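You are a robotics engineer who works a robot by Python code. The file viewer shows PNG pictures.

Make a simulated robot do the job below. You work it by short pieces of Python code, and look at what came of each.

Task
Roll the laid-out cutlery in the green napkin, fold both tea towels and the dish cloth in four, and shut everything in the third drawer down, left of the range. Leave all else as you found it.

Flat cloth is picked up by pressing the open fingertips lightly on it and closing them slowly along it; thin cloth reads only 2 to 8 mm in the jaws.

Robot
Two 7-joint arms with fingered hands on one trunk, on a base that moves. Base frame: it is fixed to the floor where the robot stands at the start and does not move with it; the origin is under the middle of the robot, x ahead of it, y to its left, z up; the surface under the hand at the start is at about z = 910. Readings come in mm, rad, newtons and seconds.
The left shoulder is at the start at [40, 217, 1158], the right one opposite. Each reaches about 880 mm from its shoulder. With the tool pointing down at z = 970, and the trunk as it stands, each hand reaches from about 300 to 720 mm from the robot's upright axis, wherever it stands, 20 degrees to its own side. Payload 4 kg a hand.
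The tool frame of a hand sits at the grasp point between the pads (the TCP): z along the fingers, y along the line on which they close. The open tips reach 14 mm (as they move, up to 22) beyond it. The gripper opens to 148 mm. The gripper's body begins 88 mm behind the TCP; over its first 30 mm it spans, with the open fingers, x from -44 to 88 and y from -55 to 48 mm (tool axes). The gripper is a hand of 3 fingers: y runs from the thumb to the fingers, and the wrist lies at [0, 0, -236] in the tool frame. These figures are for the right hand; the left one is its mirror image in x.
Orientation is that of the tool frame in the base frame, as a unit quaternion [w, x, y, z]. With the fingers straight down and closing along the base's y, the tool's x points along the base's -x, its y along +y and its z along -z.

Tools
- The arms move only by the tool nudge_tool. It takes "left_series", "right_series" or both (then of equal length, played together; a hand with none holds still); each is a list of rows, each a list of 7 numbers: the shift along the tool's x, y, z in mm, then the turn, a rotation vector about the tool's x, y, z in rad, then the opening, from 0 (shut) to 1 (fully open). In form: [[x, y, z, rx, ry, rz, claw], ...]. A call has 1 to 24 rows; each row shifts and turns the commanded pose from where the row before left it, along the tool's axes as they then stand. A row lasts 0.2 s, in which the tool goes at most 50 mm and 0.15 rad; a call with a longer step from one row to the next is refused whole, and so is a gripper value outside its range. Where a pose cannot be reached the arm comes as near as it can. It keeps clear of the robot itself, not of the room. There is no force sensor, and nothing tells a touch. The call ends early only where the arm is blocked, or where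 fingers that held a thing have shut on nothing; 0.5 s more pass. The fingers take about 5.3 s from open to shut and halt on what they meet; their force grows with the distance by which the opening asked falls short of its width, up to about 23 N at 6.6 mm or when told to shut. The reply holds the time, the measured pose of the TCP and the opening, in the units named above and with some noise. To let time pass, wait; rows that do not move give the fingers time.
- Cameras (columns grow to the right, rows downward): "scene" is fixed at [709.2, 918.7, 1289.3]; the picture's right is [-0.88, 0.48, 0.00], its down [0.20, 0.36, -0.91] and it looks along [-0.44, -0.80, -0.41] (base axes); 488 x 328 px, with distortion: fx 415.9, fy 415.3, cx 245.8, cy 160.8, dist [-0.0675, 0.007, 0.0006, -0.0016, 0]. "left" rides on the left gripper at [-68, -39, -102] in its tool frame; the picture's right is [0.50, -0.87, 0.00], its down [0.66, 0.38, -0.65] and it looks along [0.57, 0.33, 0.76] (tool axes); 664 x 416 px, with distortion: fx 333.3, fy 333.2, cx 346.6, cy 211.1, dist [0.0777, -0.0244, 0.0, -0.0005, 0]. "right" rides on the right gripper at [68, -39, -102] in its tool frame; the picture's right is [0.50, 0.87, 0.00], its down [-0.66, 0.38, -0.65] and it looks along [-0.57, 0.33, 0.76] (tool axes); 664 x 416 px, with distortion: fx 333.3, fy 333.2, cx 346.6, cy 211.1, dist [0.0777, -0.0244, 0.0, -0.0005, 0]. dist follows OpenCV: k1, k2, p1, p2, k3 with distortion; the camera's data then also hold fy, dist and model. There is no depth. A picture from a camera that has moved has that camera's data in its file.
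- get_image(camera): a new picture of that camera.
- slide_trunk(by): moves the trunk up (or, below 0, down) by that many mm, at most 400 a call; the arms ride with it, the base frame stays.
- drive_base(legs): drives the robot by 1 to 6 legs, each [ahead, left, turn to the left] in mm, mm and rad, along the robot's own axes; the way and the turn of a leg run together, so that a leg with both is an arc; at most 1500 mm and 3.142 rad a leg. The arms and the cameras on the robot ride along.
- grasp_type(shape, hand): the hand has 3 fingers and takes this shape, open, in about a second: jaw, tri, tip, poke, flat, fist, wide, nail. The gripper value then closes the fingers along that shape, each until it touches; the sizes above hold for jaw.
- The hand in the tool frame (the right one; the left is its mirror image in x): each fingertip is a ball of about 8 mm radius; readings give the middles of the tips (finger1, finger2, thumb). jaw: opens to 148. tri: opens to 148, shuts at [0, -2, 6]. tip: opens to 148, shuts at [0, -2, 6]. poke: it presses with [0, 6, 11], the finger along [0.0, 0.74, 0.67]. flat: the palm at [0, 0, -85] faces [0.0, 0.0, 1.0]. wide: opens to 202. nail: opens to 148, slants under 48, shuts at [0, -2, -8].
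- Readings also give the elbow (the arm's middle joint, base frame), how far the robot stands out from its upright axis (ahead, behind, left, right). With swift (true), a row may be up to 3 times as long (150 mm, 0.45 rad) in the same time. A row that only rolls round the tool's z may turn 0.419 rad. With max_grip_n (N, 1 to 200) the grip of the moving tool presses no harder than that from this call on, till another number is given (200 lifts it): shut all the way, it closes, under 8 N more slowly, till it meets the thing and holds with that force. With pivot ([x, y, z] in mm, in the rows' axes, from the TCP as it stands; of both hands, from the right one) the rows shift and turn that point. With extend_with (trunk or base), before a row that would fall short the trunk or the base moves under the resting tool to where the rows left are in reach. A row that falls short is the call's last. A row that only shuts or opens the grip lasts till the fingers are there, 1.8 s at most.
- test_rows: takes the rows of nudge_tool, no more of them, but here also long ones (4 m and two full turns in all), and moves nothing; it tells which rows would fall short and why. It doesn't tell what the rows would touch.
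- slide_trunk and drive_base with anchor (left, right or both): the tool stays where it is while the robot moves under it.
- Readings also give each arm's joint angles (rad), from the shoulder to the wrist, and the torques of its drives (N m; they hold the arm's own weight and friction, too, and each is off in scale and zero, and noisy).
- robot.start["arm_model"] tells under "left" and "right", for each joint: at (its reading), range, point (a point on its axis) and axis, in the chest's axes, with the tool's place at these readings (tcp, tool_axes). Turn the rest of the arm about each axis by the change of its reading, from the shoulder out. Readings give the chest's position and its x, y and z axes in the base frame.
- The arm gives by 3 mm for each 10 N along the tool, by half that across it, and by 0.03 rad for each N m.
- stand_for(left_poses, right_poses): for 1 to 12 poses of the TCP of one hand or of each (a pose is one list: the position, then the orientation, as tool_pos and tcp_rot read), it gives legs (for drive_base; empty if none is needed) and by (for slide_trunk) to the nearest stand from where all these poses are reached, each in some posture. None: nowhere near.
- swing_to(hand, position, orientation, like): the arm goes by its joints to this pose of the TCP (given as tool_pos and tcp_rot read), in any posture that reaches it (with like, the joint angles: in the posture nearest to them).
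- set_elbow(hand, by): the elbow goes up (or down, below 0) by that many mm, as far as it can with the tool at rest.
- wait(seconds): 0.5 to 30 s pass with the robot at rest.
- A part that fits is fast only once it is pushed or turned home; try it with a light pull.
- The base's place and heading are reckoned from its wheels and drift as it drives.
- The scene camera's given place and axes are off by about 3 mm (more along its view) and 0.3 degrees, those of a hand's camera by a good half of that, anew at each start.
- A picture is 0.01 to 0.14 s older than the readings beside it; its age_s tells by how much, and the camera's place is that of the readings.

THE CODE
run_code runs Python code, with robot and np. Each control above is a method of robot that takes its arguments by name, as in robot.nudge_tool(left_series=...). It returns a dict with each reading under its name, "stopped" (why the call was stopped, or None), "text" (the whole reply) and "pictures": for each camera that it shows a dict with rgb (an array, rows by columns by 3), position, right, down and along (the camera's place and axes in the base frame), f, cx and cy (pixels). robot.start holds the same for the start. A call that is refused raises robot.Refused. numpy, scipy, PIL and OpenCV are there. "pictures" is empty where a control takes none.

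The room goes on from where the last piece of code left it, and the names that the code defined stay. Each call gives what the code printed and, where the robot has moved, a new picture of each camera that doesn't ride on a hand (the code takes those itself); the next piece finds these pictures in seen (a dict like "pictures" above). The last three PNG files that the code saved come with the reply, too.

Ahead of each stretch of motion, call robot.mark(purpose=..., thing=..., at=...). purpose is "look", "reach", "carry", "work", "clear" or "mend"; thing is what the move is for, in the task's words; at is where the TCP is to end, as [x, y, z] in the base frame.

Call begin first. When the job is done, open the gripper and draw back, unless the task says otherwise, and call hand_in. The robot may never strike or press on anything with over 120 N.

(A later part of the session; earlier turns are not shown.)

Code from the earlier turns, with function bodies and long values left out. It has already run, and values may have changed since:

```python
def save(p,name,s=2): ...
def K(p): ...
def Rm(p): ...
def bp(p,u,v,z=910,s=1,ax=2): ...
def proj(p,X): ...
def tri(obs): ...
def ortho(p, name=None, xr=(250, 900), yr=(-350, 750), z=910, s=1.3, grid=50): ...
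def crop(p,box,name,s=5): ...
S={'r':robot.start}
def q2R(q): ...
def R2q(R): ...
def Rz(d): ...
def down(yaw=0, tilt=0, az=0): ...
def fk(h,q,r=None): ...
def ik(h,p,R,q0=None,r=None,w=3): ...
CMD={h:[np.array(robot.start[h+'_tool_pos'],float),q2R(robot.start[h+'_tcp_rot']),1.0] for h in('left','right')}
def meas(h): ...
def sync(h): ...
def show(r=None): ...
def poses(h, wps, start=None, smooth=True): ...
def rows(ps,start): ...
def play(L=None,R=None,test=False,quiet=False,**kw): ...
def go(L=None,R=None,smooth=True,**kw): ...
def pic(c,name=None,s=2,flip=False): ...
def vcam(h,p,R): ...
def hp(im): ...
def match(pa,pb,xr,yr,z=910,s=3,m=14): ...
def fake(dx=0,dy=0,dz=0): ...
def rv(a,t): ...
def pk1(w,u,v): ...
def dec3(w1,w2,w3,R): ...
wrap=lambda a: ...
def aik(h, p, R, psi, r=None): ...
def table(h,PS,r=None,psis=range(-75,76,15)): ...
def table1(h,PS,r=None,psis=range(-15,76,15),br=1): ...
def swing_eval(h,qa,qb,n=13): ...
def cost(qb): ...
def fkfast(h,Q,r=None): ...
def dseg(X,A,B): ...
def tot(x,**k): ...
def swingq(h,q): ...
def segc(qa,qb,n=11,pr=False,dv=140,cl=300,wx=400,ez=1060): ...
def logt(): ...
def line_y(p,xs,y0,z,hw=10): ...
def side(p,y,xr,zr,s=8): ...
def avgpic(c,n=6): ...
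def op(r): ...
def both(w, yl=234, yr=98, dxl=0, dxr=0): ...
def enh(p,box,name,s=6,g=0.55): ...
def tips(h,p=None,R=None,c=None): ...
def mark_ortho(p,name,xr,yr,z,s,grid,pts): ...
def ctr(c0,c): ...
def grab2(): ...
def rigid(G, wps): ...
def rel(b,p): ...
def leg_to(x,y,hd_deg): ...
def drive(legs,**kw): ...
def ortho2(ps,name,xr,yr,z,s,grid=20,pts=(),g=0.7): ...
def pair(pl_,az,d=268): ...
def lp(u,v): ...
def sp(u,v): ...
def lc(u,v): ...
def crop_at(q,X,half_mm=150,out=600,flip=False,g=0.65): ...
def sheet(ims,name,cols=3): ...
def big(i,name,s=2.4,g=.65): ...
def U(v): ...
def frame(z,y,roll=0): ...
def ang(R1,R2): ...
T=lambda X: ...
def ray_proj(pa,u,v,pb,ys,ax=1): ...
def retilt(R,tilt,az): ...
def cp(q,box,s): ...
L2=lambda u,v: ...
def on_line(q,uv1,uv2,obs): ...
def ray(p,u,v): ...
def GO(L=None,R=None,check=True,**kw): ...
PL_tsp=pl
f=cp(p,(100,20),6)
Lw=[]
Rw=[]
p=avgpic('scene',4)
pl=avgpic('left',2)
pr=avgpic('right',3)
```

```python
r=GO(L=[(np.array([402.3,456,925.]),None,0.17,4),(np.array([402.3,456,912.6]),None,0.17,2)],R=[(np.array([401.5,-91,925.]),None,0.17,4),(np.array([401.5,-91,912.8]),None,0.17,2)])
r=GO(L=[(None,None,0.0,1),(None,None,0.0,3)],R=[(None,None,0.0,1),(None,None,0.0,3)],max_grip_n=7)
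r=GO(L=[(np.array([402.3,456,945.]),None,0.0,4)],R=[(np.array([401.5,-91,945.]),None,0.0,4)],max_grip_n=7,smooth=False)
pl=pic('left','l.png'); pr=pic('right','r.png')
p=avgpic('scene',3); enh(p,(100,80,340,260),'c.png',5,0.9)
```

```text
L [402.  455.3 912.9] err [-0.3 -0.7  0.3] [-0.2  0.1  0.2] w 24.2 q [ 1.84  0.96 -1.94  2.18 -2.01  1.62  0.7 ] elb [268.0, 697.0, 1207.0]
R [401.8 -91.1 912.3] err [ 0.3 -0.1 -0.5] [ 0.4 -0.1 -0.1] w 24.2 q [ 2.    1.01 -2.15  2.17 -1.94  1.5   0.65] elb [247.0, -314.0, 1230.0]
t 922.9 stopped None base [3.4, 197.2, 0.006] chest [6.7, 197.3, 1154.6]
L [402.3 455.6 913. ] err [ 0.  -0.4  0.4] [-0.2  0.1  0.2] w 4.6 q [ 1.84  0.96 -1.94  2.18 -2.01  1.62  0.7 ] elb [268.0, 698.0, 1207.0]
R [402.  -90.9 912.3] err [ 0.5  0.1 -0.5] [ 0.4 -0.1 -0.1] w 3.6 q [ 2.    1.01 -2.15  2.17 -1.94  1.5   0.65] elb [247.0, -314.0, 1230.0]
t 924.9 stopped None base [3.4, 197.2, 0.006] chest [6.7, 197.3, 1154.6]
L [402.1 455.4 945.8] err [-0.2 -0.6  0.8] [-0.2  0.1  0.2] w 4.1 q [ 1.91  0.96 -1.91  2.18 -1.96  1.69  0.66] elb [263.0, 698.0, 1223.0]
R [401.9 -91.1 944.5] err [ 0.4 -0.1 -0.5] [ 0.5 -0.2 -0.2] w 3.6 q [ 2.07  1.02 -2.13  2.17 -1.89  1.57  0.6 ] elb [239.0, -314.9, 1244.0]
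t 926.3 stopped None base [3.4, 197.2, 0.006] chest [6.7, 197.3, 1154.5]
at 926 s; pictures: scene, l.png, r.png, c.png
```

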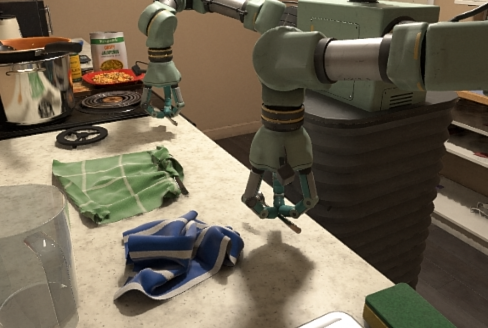

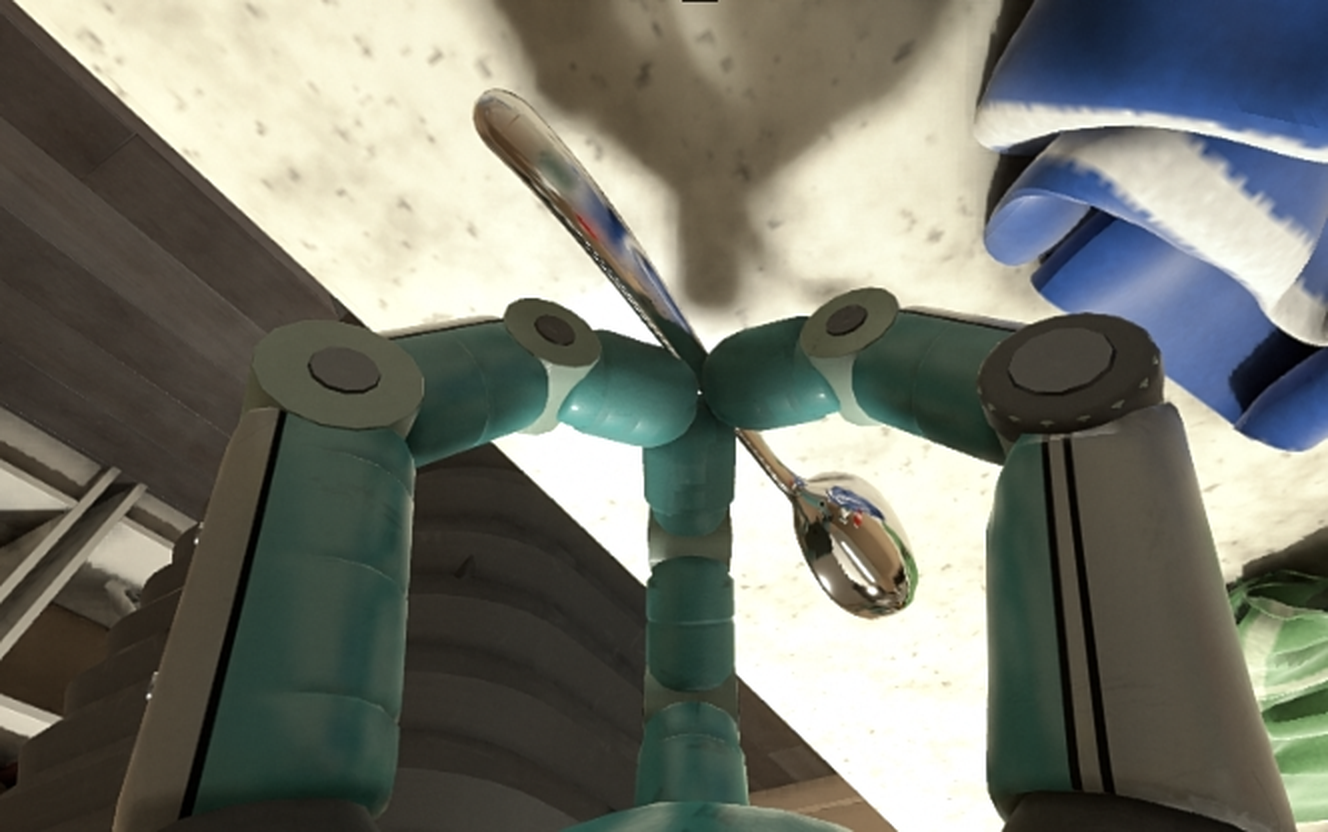

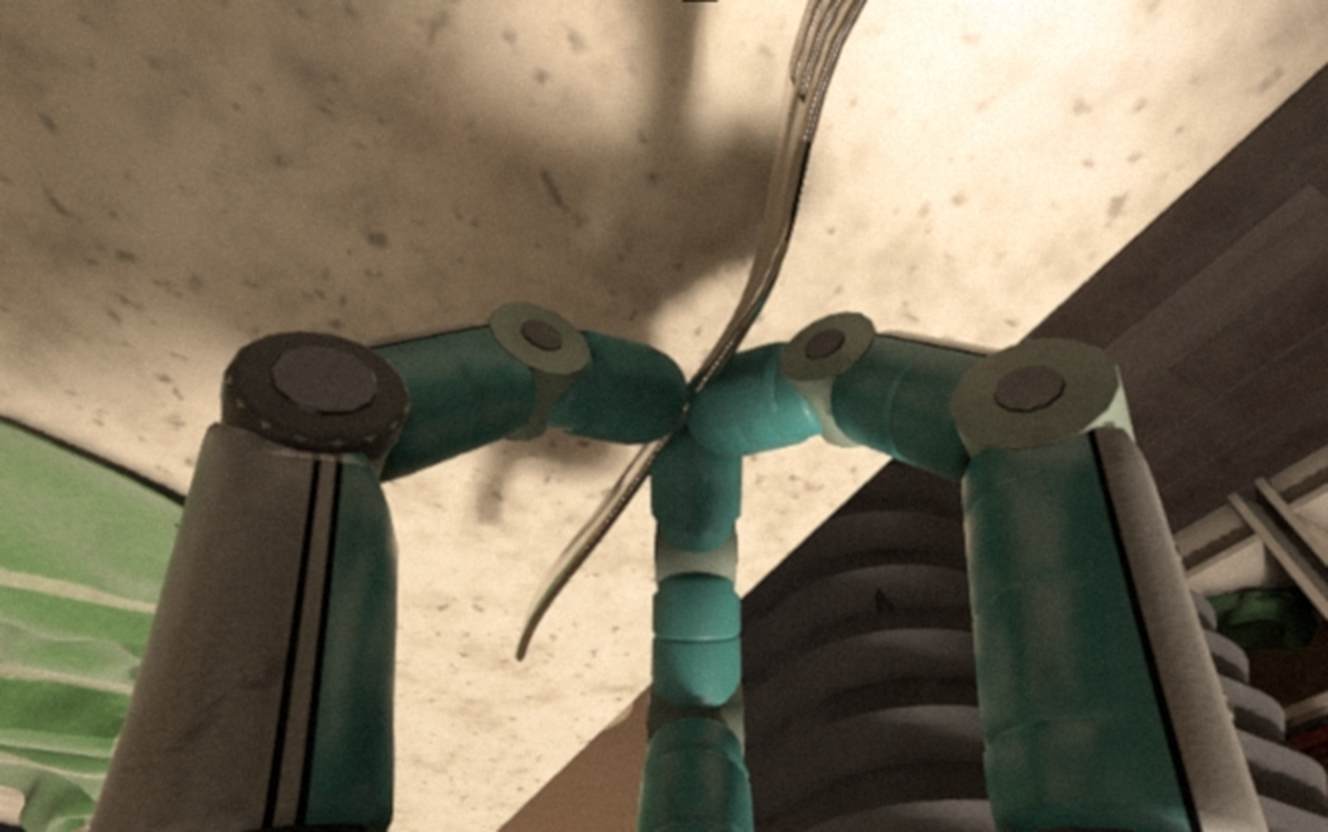

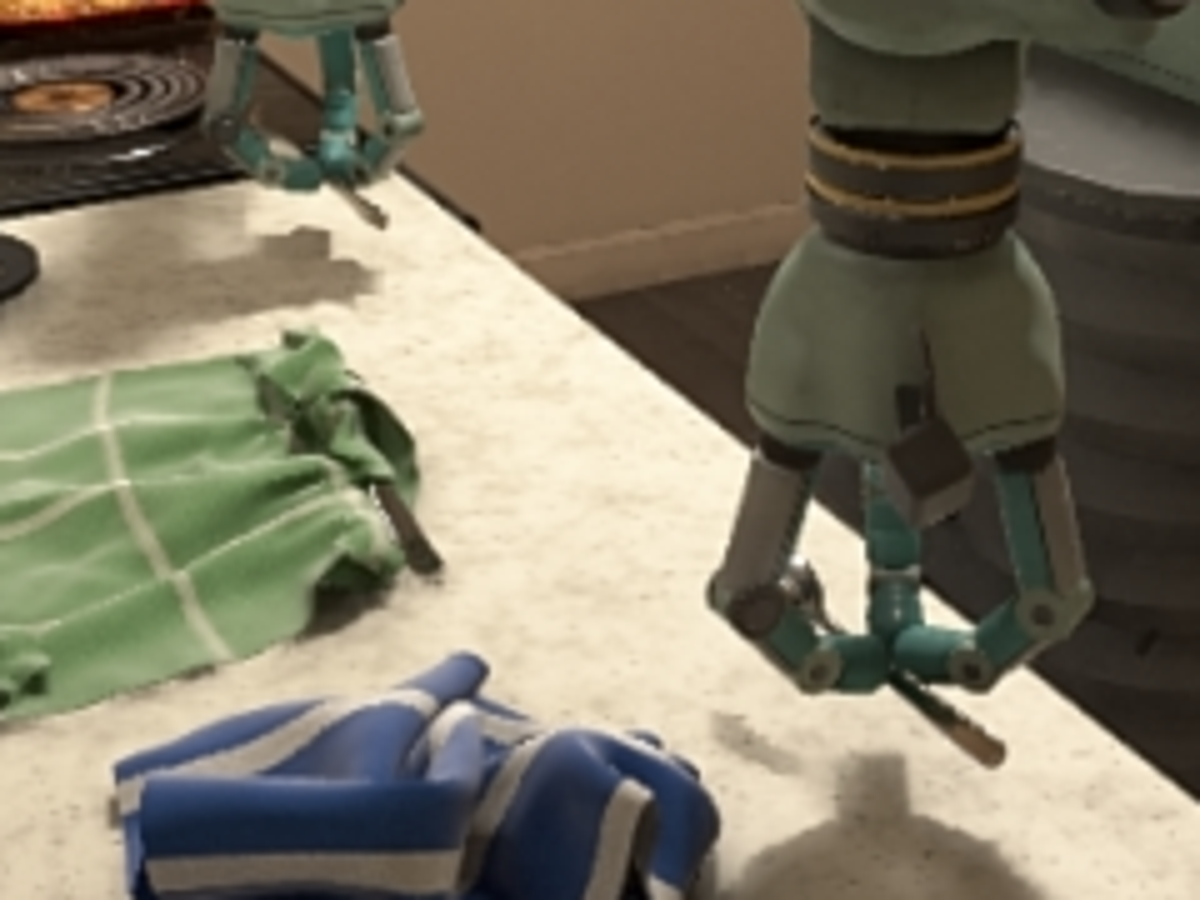

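```python
robot.mark(purpose='mend',thing='fork',at=[525,168,923])
r=GO(R=[(np.array([450,20,975.]),None,0.0,6),(np.array([524,168,965.]),down(87),0.0,8),(np.array([524,168,924.]),None,0.0,4)],L=[(np.array([415,420,975.]),None,0.0,18)],max_grip_n=7)
pr=pic('right','r.png')
p=avgpic('scene',3); enh(p,(60,110,240,240),'c.png',7,0.9)
```

```text
L [415.9 419.4 975.5] err [ 0.9 -0.6  0.5] [-0.2  0.1  0.2] w 3.8 q [ 1.94  0.85 -1.85  2.12 -1.9   1.74  0.69] elb [289.0, 670.0, 1242.0]
R [524.2 167.8 924.3] err [ 0.2 -0.2  0.3] [ 0.2 -0.2  0. ] w 3.4 q [ 1.82  0.24 -1.94  1.53 -1.76  1.52  0.82] elb [396.0, -76.0, 1234.0]
t 931.2 stopped None base [3.4, 197.2, 0.006] chest [7.8, 198.6, 1153.9]
at 931 s; pictures: scene, r.png, c.png
```

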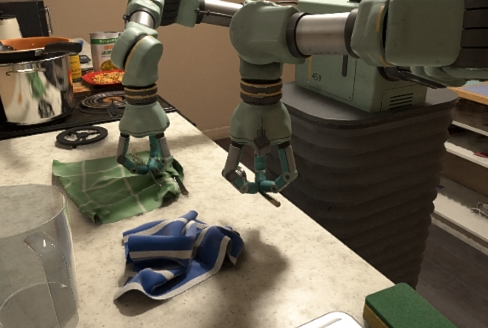

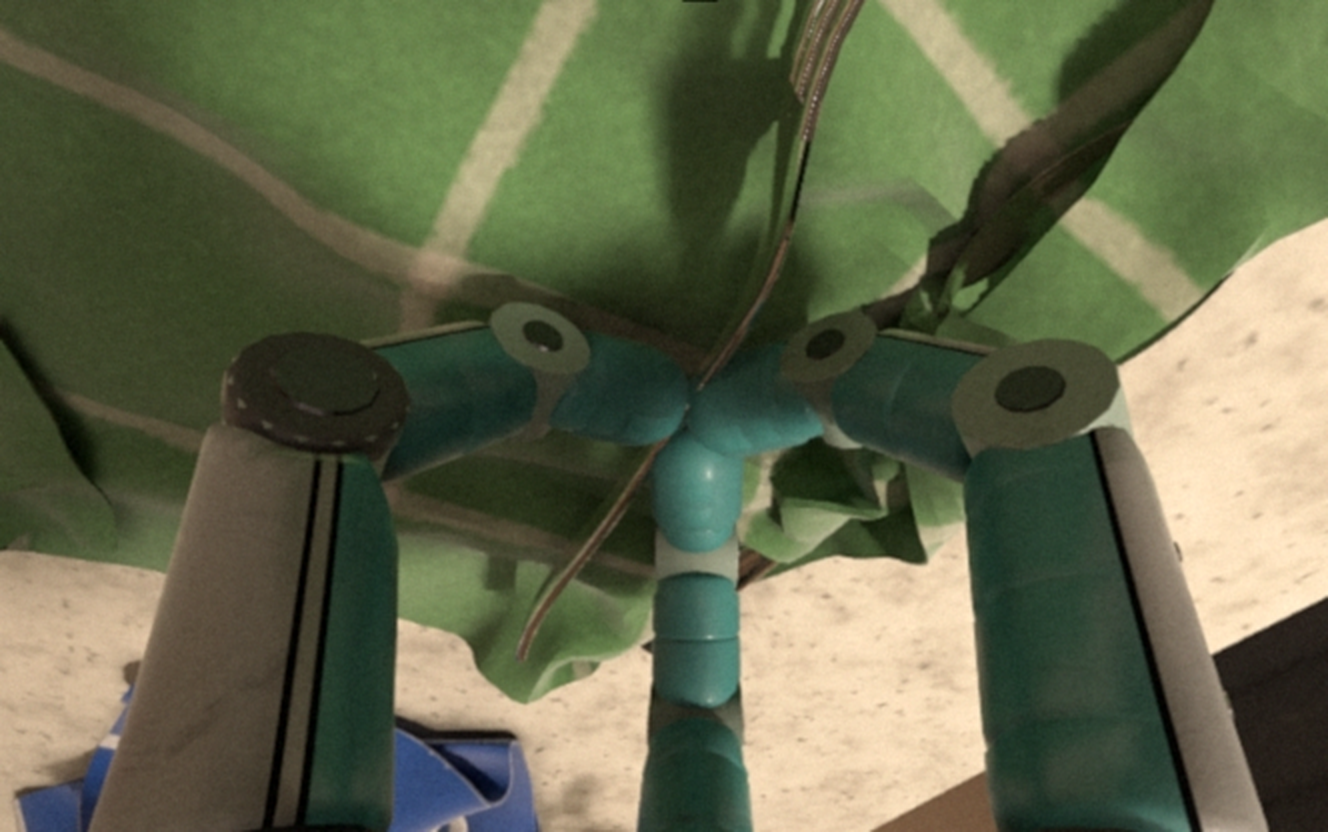

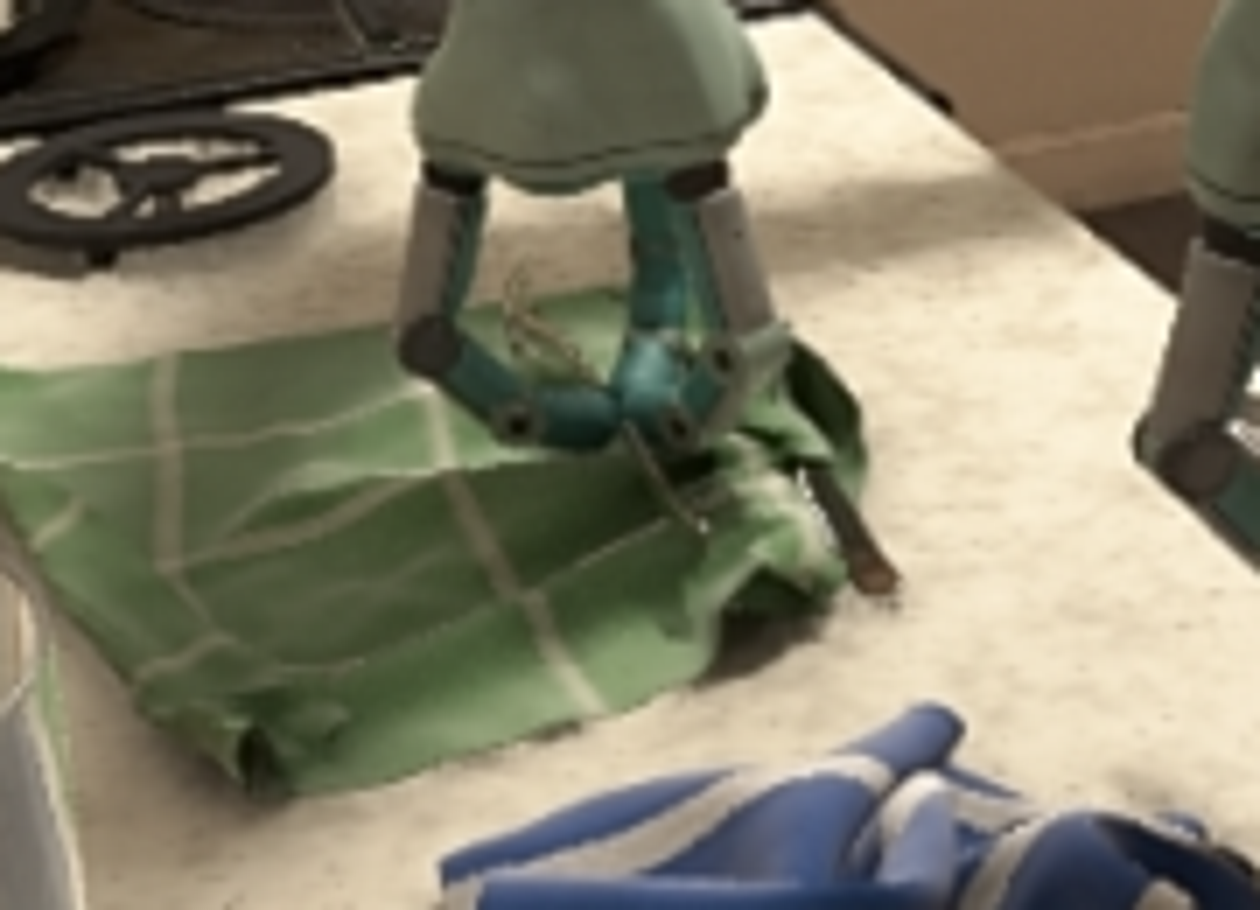

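```python
r=GO(R=[(np.array([523,168,919.]),None,0.0,2)],max_grip_n=7)
r=GO(R=[(None,None,0.13,1),(np.array([523,168,935.]),None,0.16,2),(np.array([520,160,975.]),None,0.3,3)])
pr=avgpic('right',2); save(pr,'r.png',2)
r=GO(R=[(np.array([480,-10,1020.]),down(60),0.6,8)],L=[(np.array([470,330,985.]),None,0.0,8)],max_grip_n=7)
pl=avgpic('left',2); pr=avgpic('right',2)
ortho2([pl,pr],'o.png',(440,600),(10,320),920,4)
p=avgpic('scene',3); enh(p,(60,110,240,240),'c.png',7,0.9)
```

```text
L [415.9 419.4 975.4] err [ 0.9 -0.6  0.4] [-0.2  0.1  0.2] w 3.8 q [ 1.94  0.85 -1.85  2.12 -1.9   1.74  0.69] elb [289.0, 670.0, 1242.0]
R [523.5 167.7 920.1] err [ 0.5 -0.3  1.1] [ 0.2 -0.2  0. ] w 3.4 q [ 1.81  0.24 -1.94  1.53 -1.76  1.51  0.83] elb [397.0, -76.0, 1231.0]
t 932.0 stopped None base [3.4, 197.2, 0.006] chest [7.8, 198.6, 1153.9]
L [416.  419.6 975.3] err [ 1.  -0.4  0.3] [-0.2  0.1  0.2] w 3.8 q [ 1.94  0.85 -1.85  2.12 -1.9   1.73  0.69] elb [289.0, 670.0, 1242.0]
R [520.4 159.8 975.8] err [ 0.4 -0.2  0.8] [ 0.2 -0.2  0. ] w 46.3 q [ 1.92  0.26 -1.91  1.54 -1.71  1.6   0.77] elb [386.0, -85.0, 1266.0]
t 934.5 stopped None base [3.4, 197.2, 0.006] chest [7.8, 198.7, 1153.9]
L [470.3 329.5 985.1] err [ 0.3 -0.5  0.1] [-0.2  0.1  0.2] w 3.8 q [ 1.89  0.56 -1.79  1.86 -1.86  1.74  0.72] elb [351.0, 585.0, 1250.0]
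R [ 481.1  -10.5 1020.1] err [ 1.1 -0.5  0.1] [ 0.5 -0.1  0.3] w 88.3 q [ 2.09  0.7  -1.99  1.83 -1.72  1.69  1.03] elb [307.0, -233.0, 1291.0]
t 937.5 stopped None base [3.4, 197.2, 0.006] chest [7.7, 197.3, 1153.4]
at 938 s; pictures: scene, r.png, o.png, c.png
```

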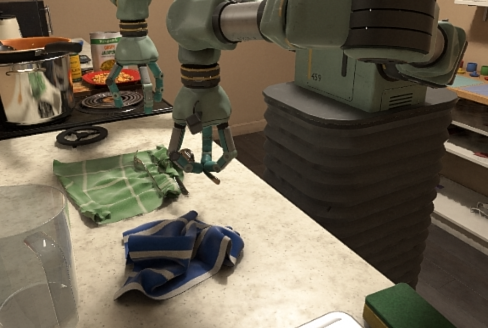

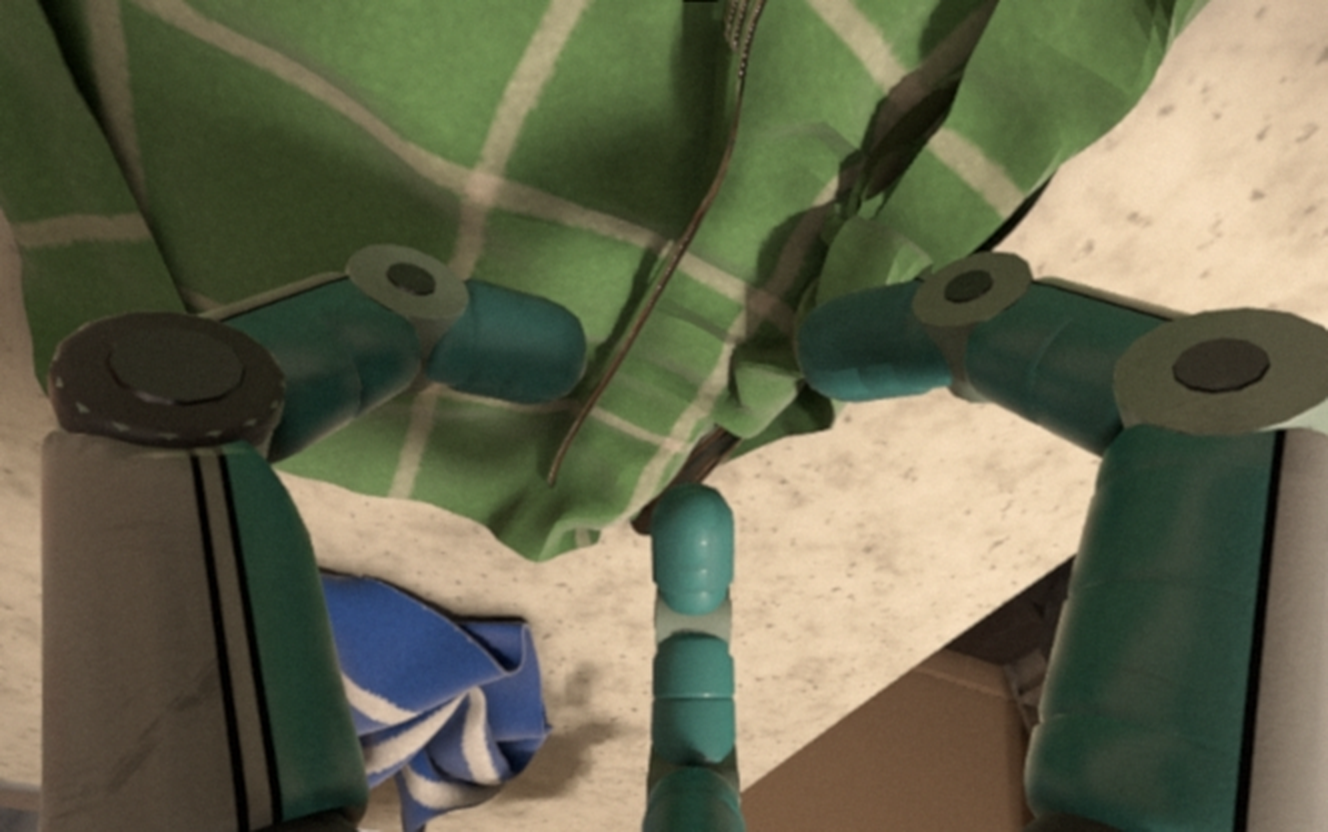

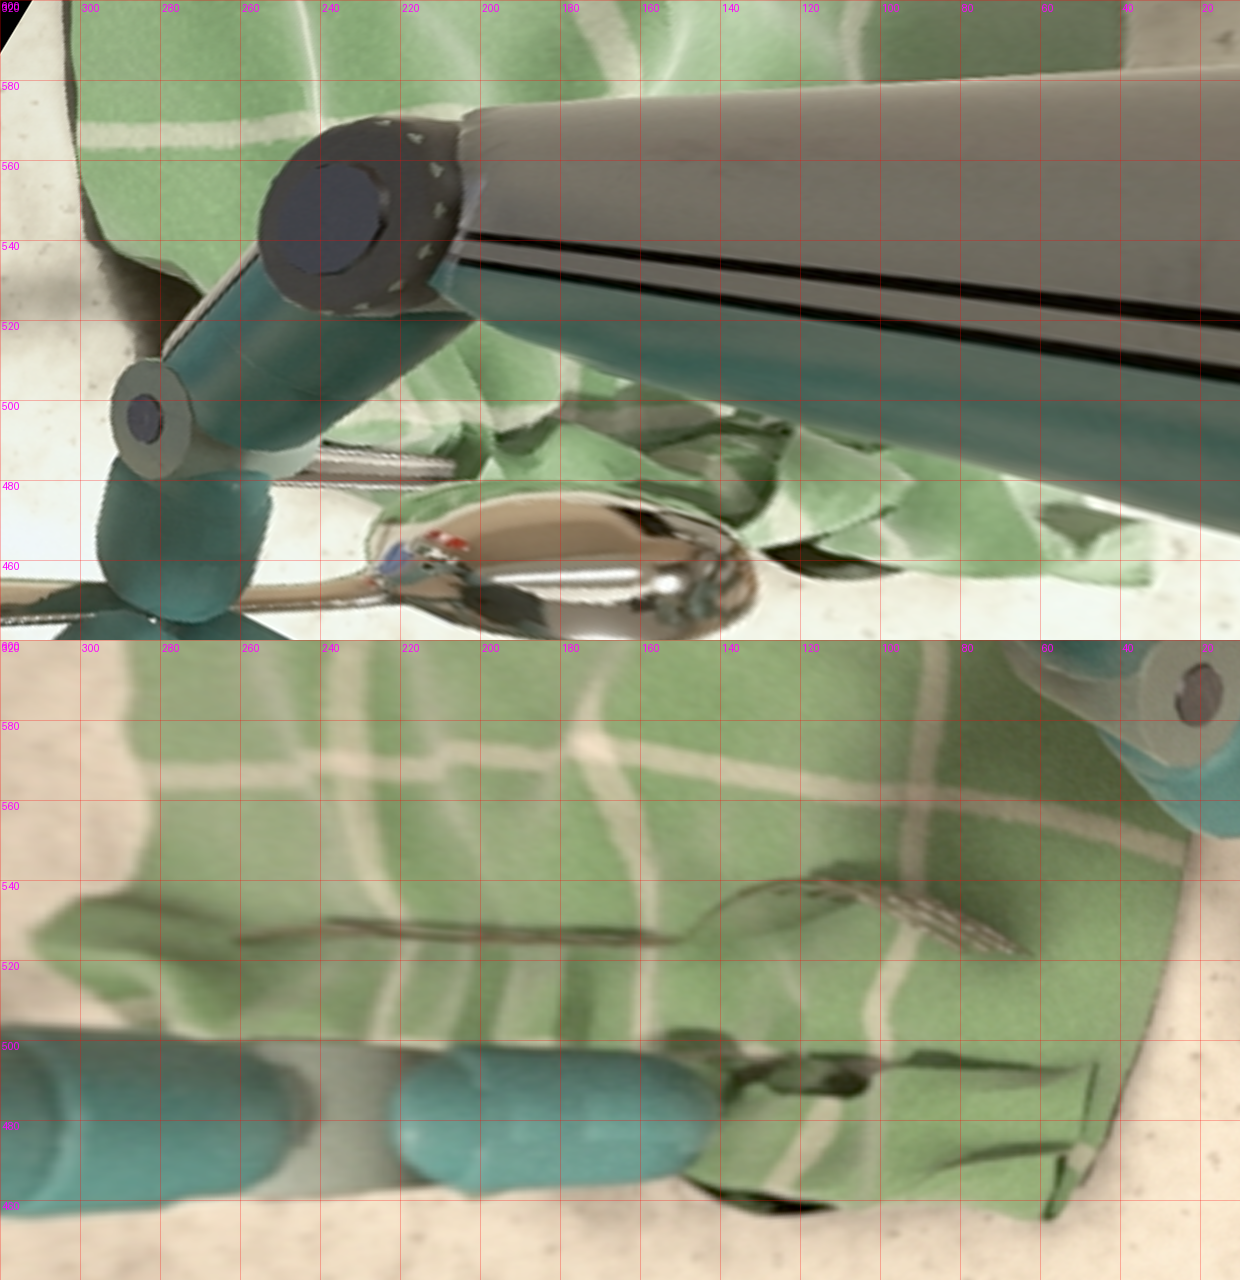

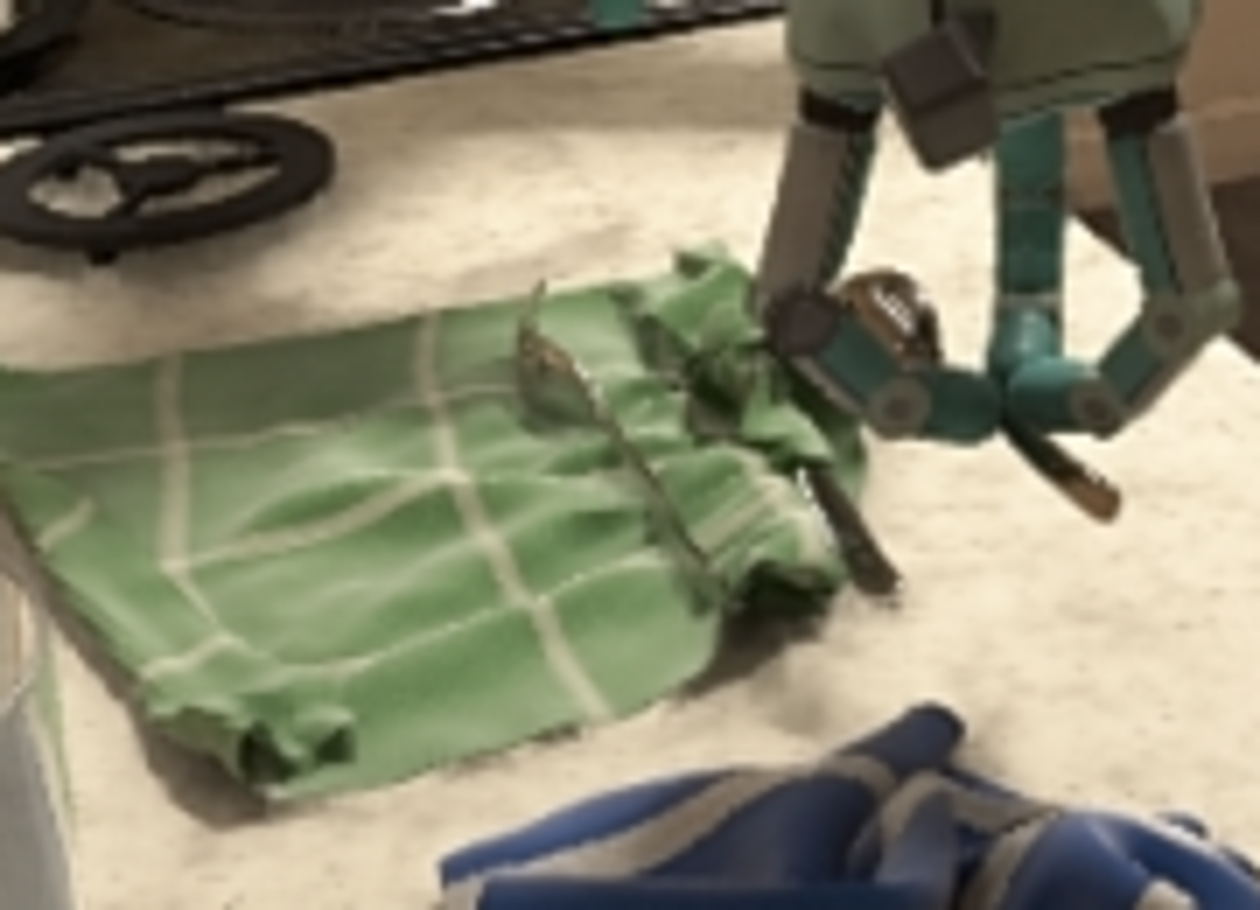

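```python
robot.mark(purpose='mend',thing='teaspoon',at=[511,174,928])
r=GO(L=[(np.array([511,174,962.]),None,0.0,8),(np.array([511,174,928.5]),None,0.0,4)],max_grip_n=7)
pl=pic('left','l0.png')
r=GO(L=[(None,None,0.11,1),(None,None,0.11,1),(np.array([511,176,945.]),None,0.15,2),(np.array([505,230,990.]),down(105),0.3,4),(np.array([500,320,1020.]),down(120),0.6,5)])
for h in('left','right'):
    r=robot.grasp_type(shape='jaw',hand=h); S['r']=r; CMD[h][2]=1.0
pl=avgpic('left',2); pr=avgpic('right',2)
ortho2([pl,pr],'o.png',(440,600),(10,320),920,4)
p=avgpic('scene',3); enh(p,(60,110,240,240),'c.png',7,0.9)
save(pl,'l.png',2)
```

```text
L [511.2 172.6 929. ] err [ 0.2 -1.4  0.5] [-0.2  0.1  0.2] w 3.1 q [ 1.74  0.12 -1.78  1.46 -1.89  1.67  0.79] elb [403.0, 431.0, 1210.0]
R [ 480.5  -11.2 1019.6] err [ 0.5 -1.2 -0.4] [ 0.6 -0.1  0.3] w 88.3 q [ 2.09  0.7  -1.99  1.84 -1.72  1.68  1.03] elb [307.0, -234.0, 1291.0]
t 940.5 stopped None base [3.4, 197.2, 0.006] chest [8.0, 196.2, 1153.4]
L [ 500.4  320.4 1020.2] err [0.4 0.4 0.2] [-0.   0.2 -0.3] w 88.8 q [ 1.92  0.5  -1.76  1.7  -1.84  1.83  1.1 ] elb [357.0, 564.0, 1265.0]
R [ 480.5  -10.4 1019.8] err [ 0.5 -0.4 -0.2] [ 0.5 -0.1  0.3] w 88.3 q [ 2.09  0.7  -1.99  1.84 -1.72  1.68  1.03] elb [307.0, -234.0, 1291.0]
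t 945.4 stopped None base [3.4, 197.2, 0.006] chest [7.6, 197.3, 1153.4]
at 947 s; pictures: scene, o.png, c.png, l.png
```

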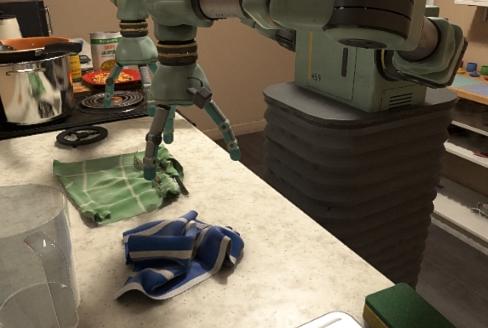

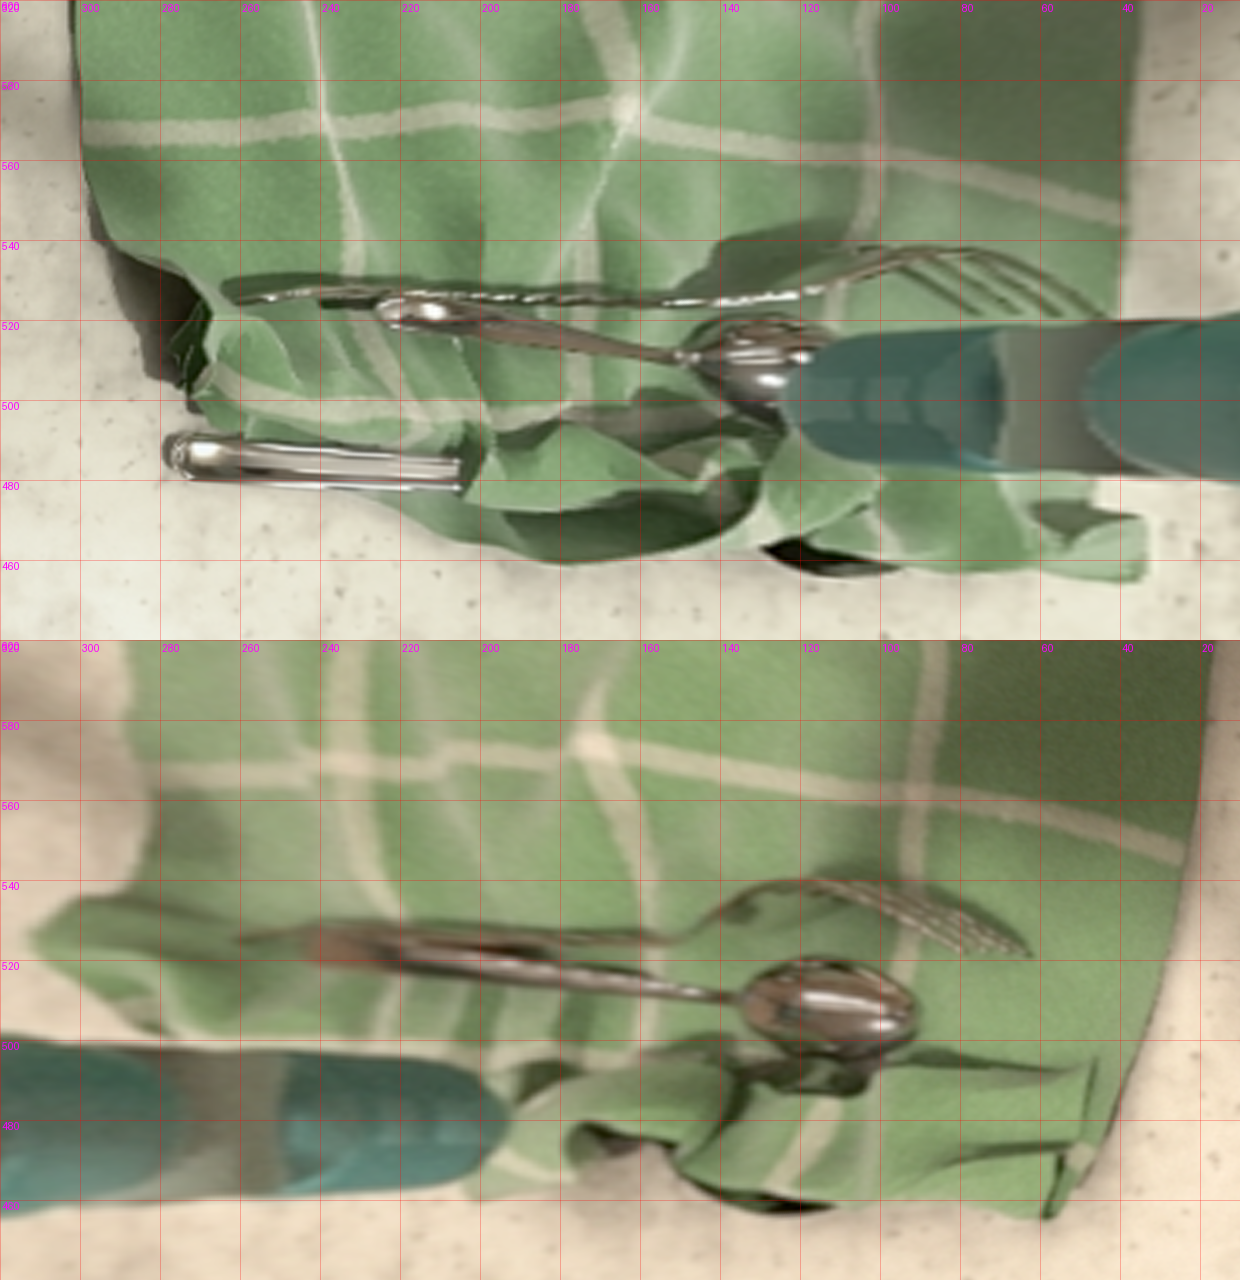

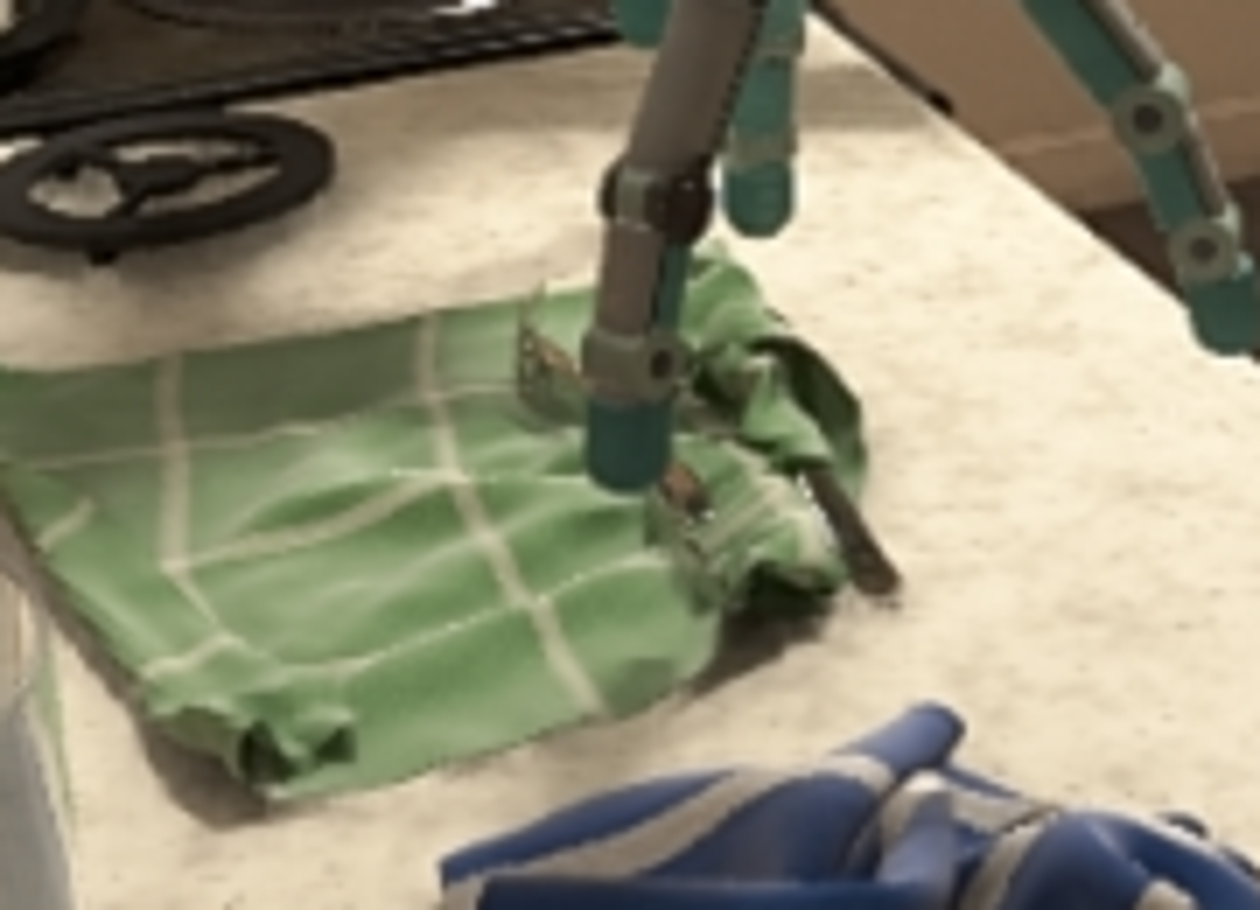

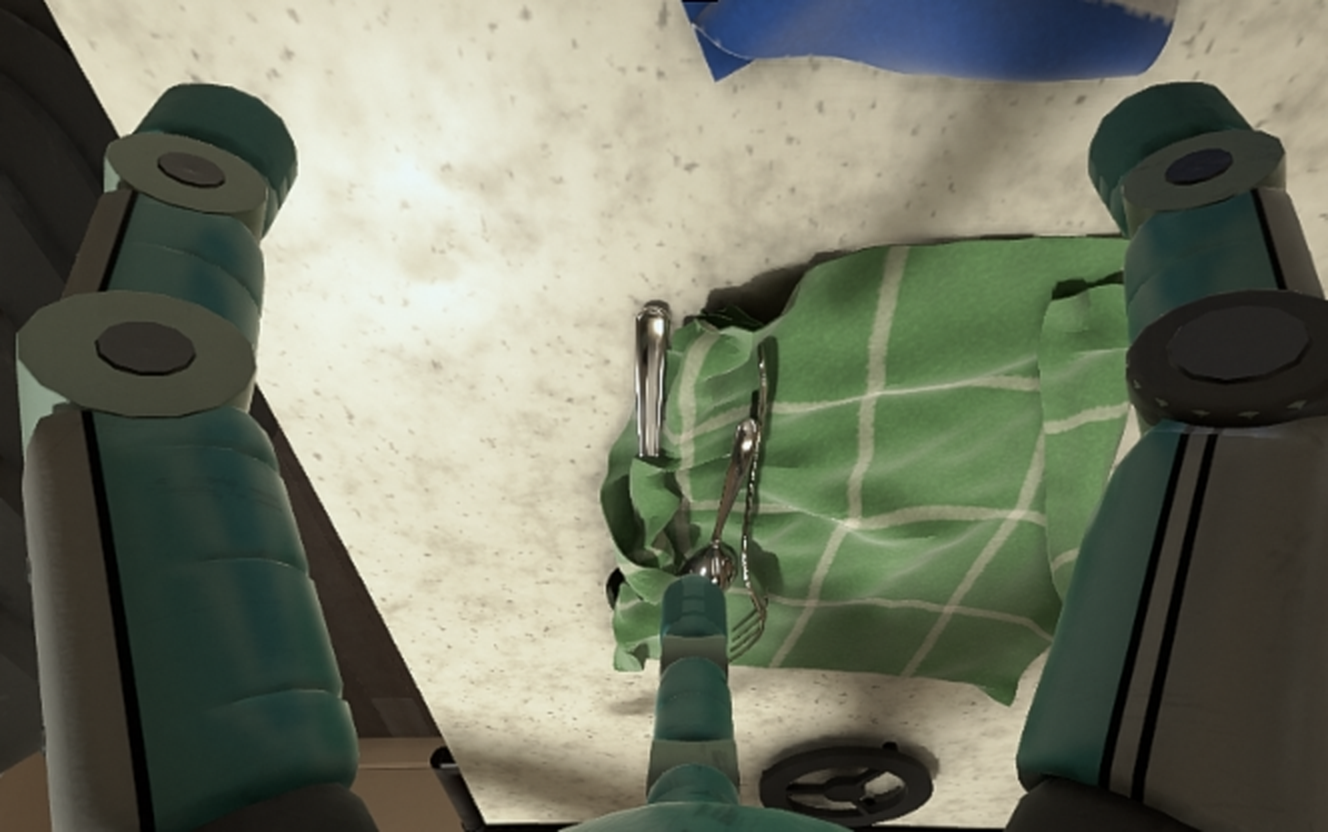

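```python
robot.mark(purpose='reach',thing='green napkin',at=[474,47,927])
r=GO(L=[(np.array([507,283,965.]),down(120),0.21,11)],R=[(np.array([474,46,965.]),down(0),0.27,11)])
pl=avgpic('left',2); pr=avgpic('right',2)
tl=tips('left',np.array([507,283,926.]),down(120),0.21); tr=tips('right',np.array([474,46,926.]),down(0),0.27)
print(np.round(tl),np.round(tr))
ortho2([pl],'o1.png',(460,560),(220,330),922,9,grid=10,pts=tl)
ortho2([pr],'o2.png',(430,550),(0,130),922,8,grid=10,pts=tr)
save(pr,'r.png',2)
```

```text
L [507.4 283.5 964.9] err [ 0.4  0.5 -0.1] [ 0.3  0.2 -0. ] w 33.8 q [ 1.81  0.41 -1.77  1.66 -1.9   1.75  1.2 ] elb [380.0, 532.0, 1231.0]
R [474.2  45.1 964.8] err [ 0.2 -0.9 -0.2] [0.3 0.1 0.2] w 42.5 q [ 1.91  0.61 -1.89  1.88 -1.83  1.64  2.29] elb [345.0, -202.0, 1250.0]
t 950.0 stopped None base [3.4, 197.2, 0.006] chest [8.0, 197.0, 1153.4]
[[507. 259. 920.]
 [487. 295. 920.]
 [527. 295. 920.]] [[450.  60. 920.]
 [498.  60. 920.]
 [474.  18. 920.]]
at 950 s; pictures: scene, o1.png, o2.png, r.png
```

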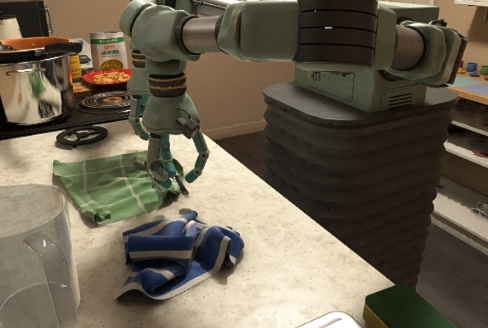

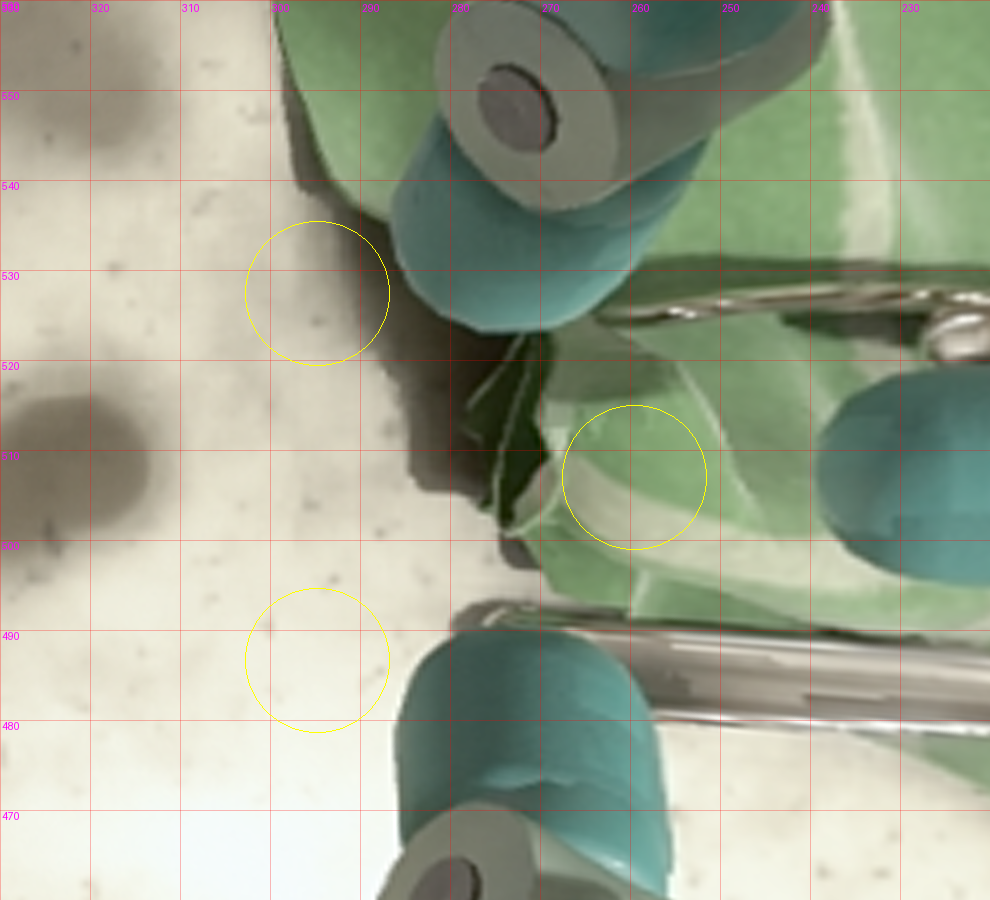

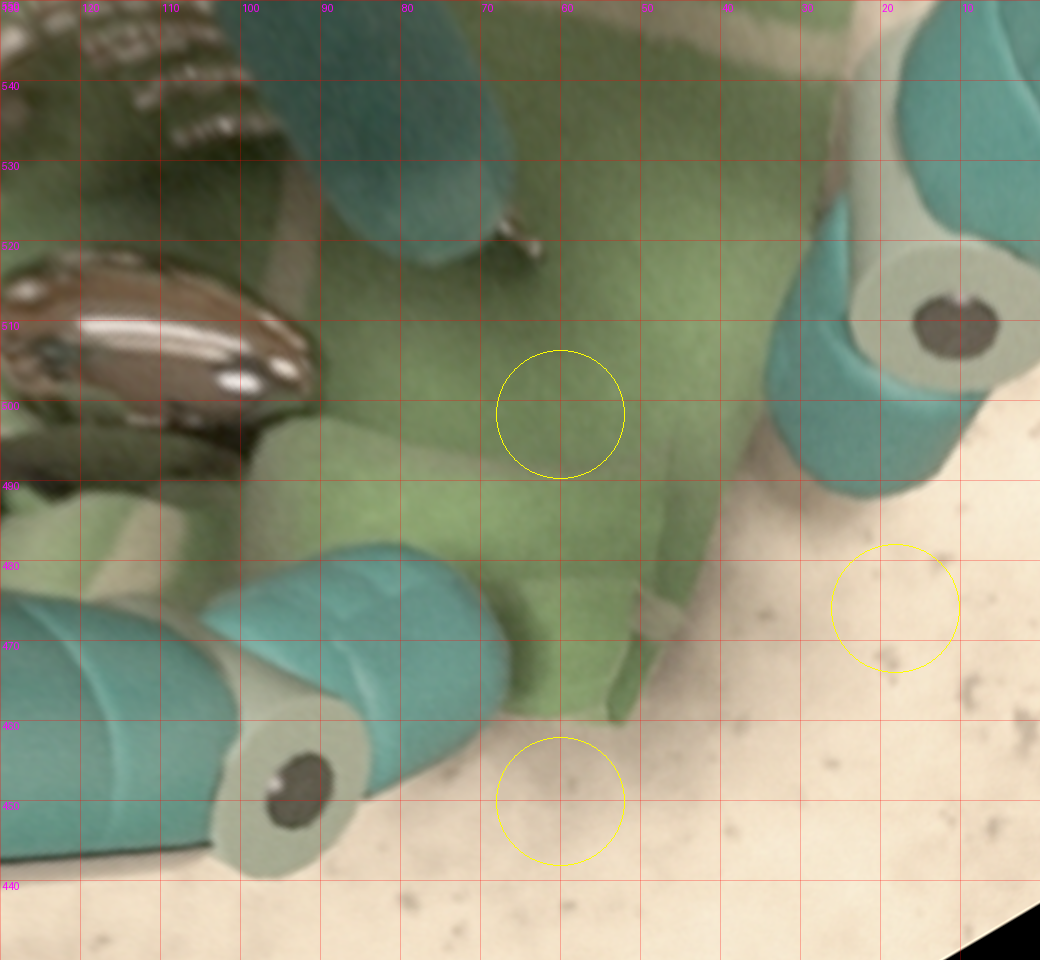

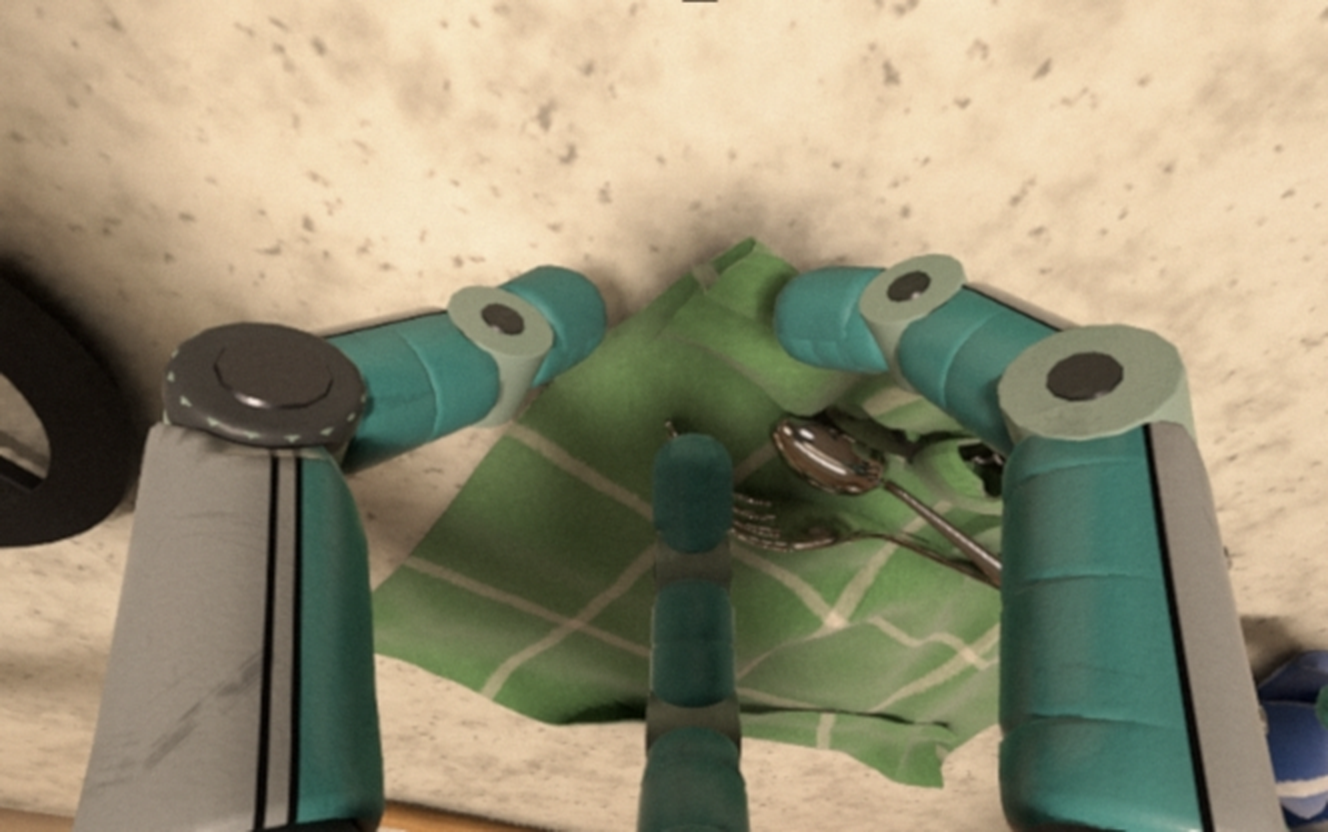

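```python
pL=np.array([509,274.5,926.]); pR=np.array([474,52,926.5])
r=GO(L=[(pL+[0,0,14],down(100),0.18,3),(pL,None,0.18,3),(None,None,0.05,4),(None,None,0.0,2)],R=[(pR+[0,0,14],down(0),0.26,3),(pR,None,0.26,3),(None,None,0.06,4),(None,None,0.0,2)],max_grip_n=14,smooth=False)
pl=pic('left','l.png'); pr=pic('right','r.png')
p=avgpic('scene',3); enh(p,(60,110,240,240),'c.png',7,0.9)
```

```text
L [508.8 274.7 926.3] err [-0.2  0.2  0.3] [-0.1  0.4 -0.2] w 5.8 q [ 1.75  0.38 -1.81  1.66 -1.91  1.66  0.9 ] elb [386.0, 525.0, 1211.0]
R [474.9  51.5 926.2] err [ 0.9 -0.5 -0.3] [0.3 0.1 0.3] w 9.6 q [ 1.84  0.58 -1.92  1.89 -1.87  1.56  2.35] elb [355.0, -196.0, 1230.0]
t 955.8 stopped None base [3.4, 197.2, 0.006] chest [8.0, 197.1, 1152.9]
at 959 s; pictures: scene, l.png, r.png, c.png
```

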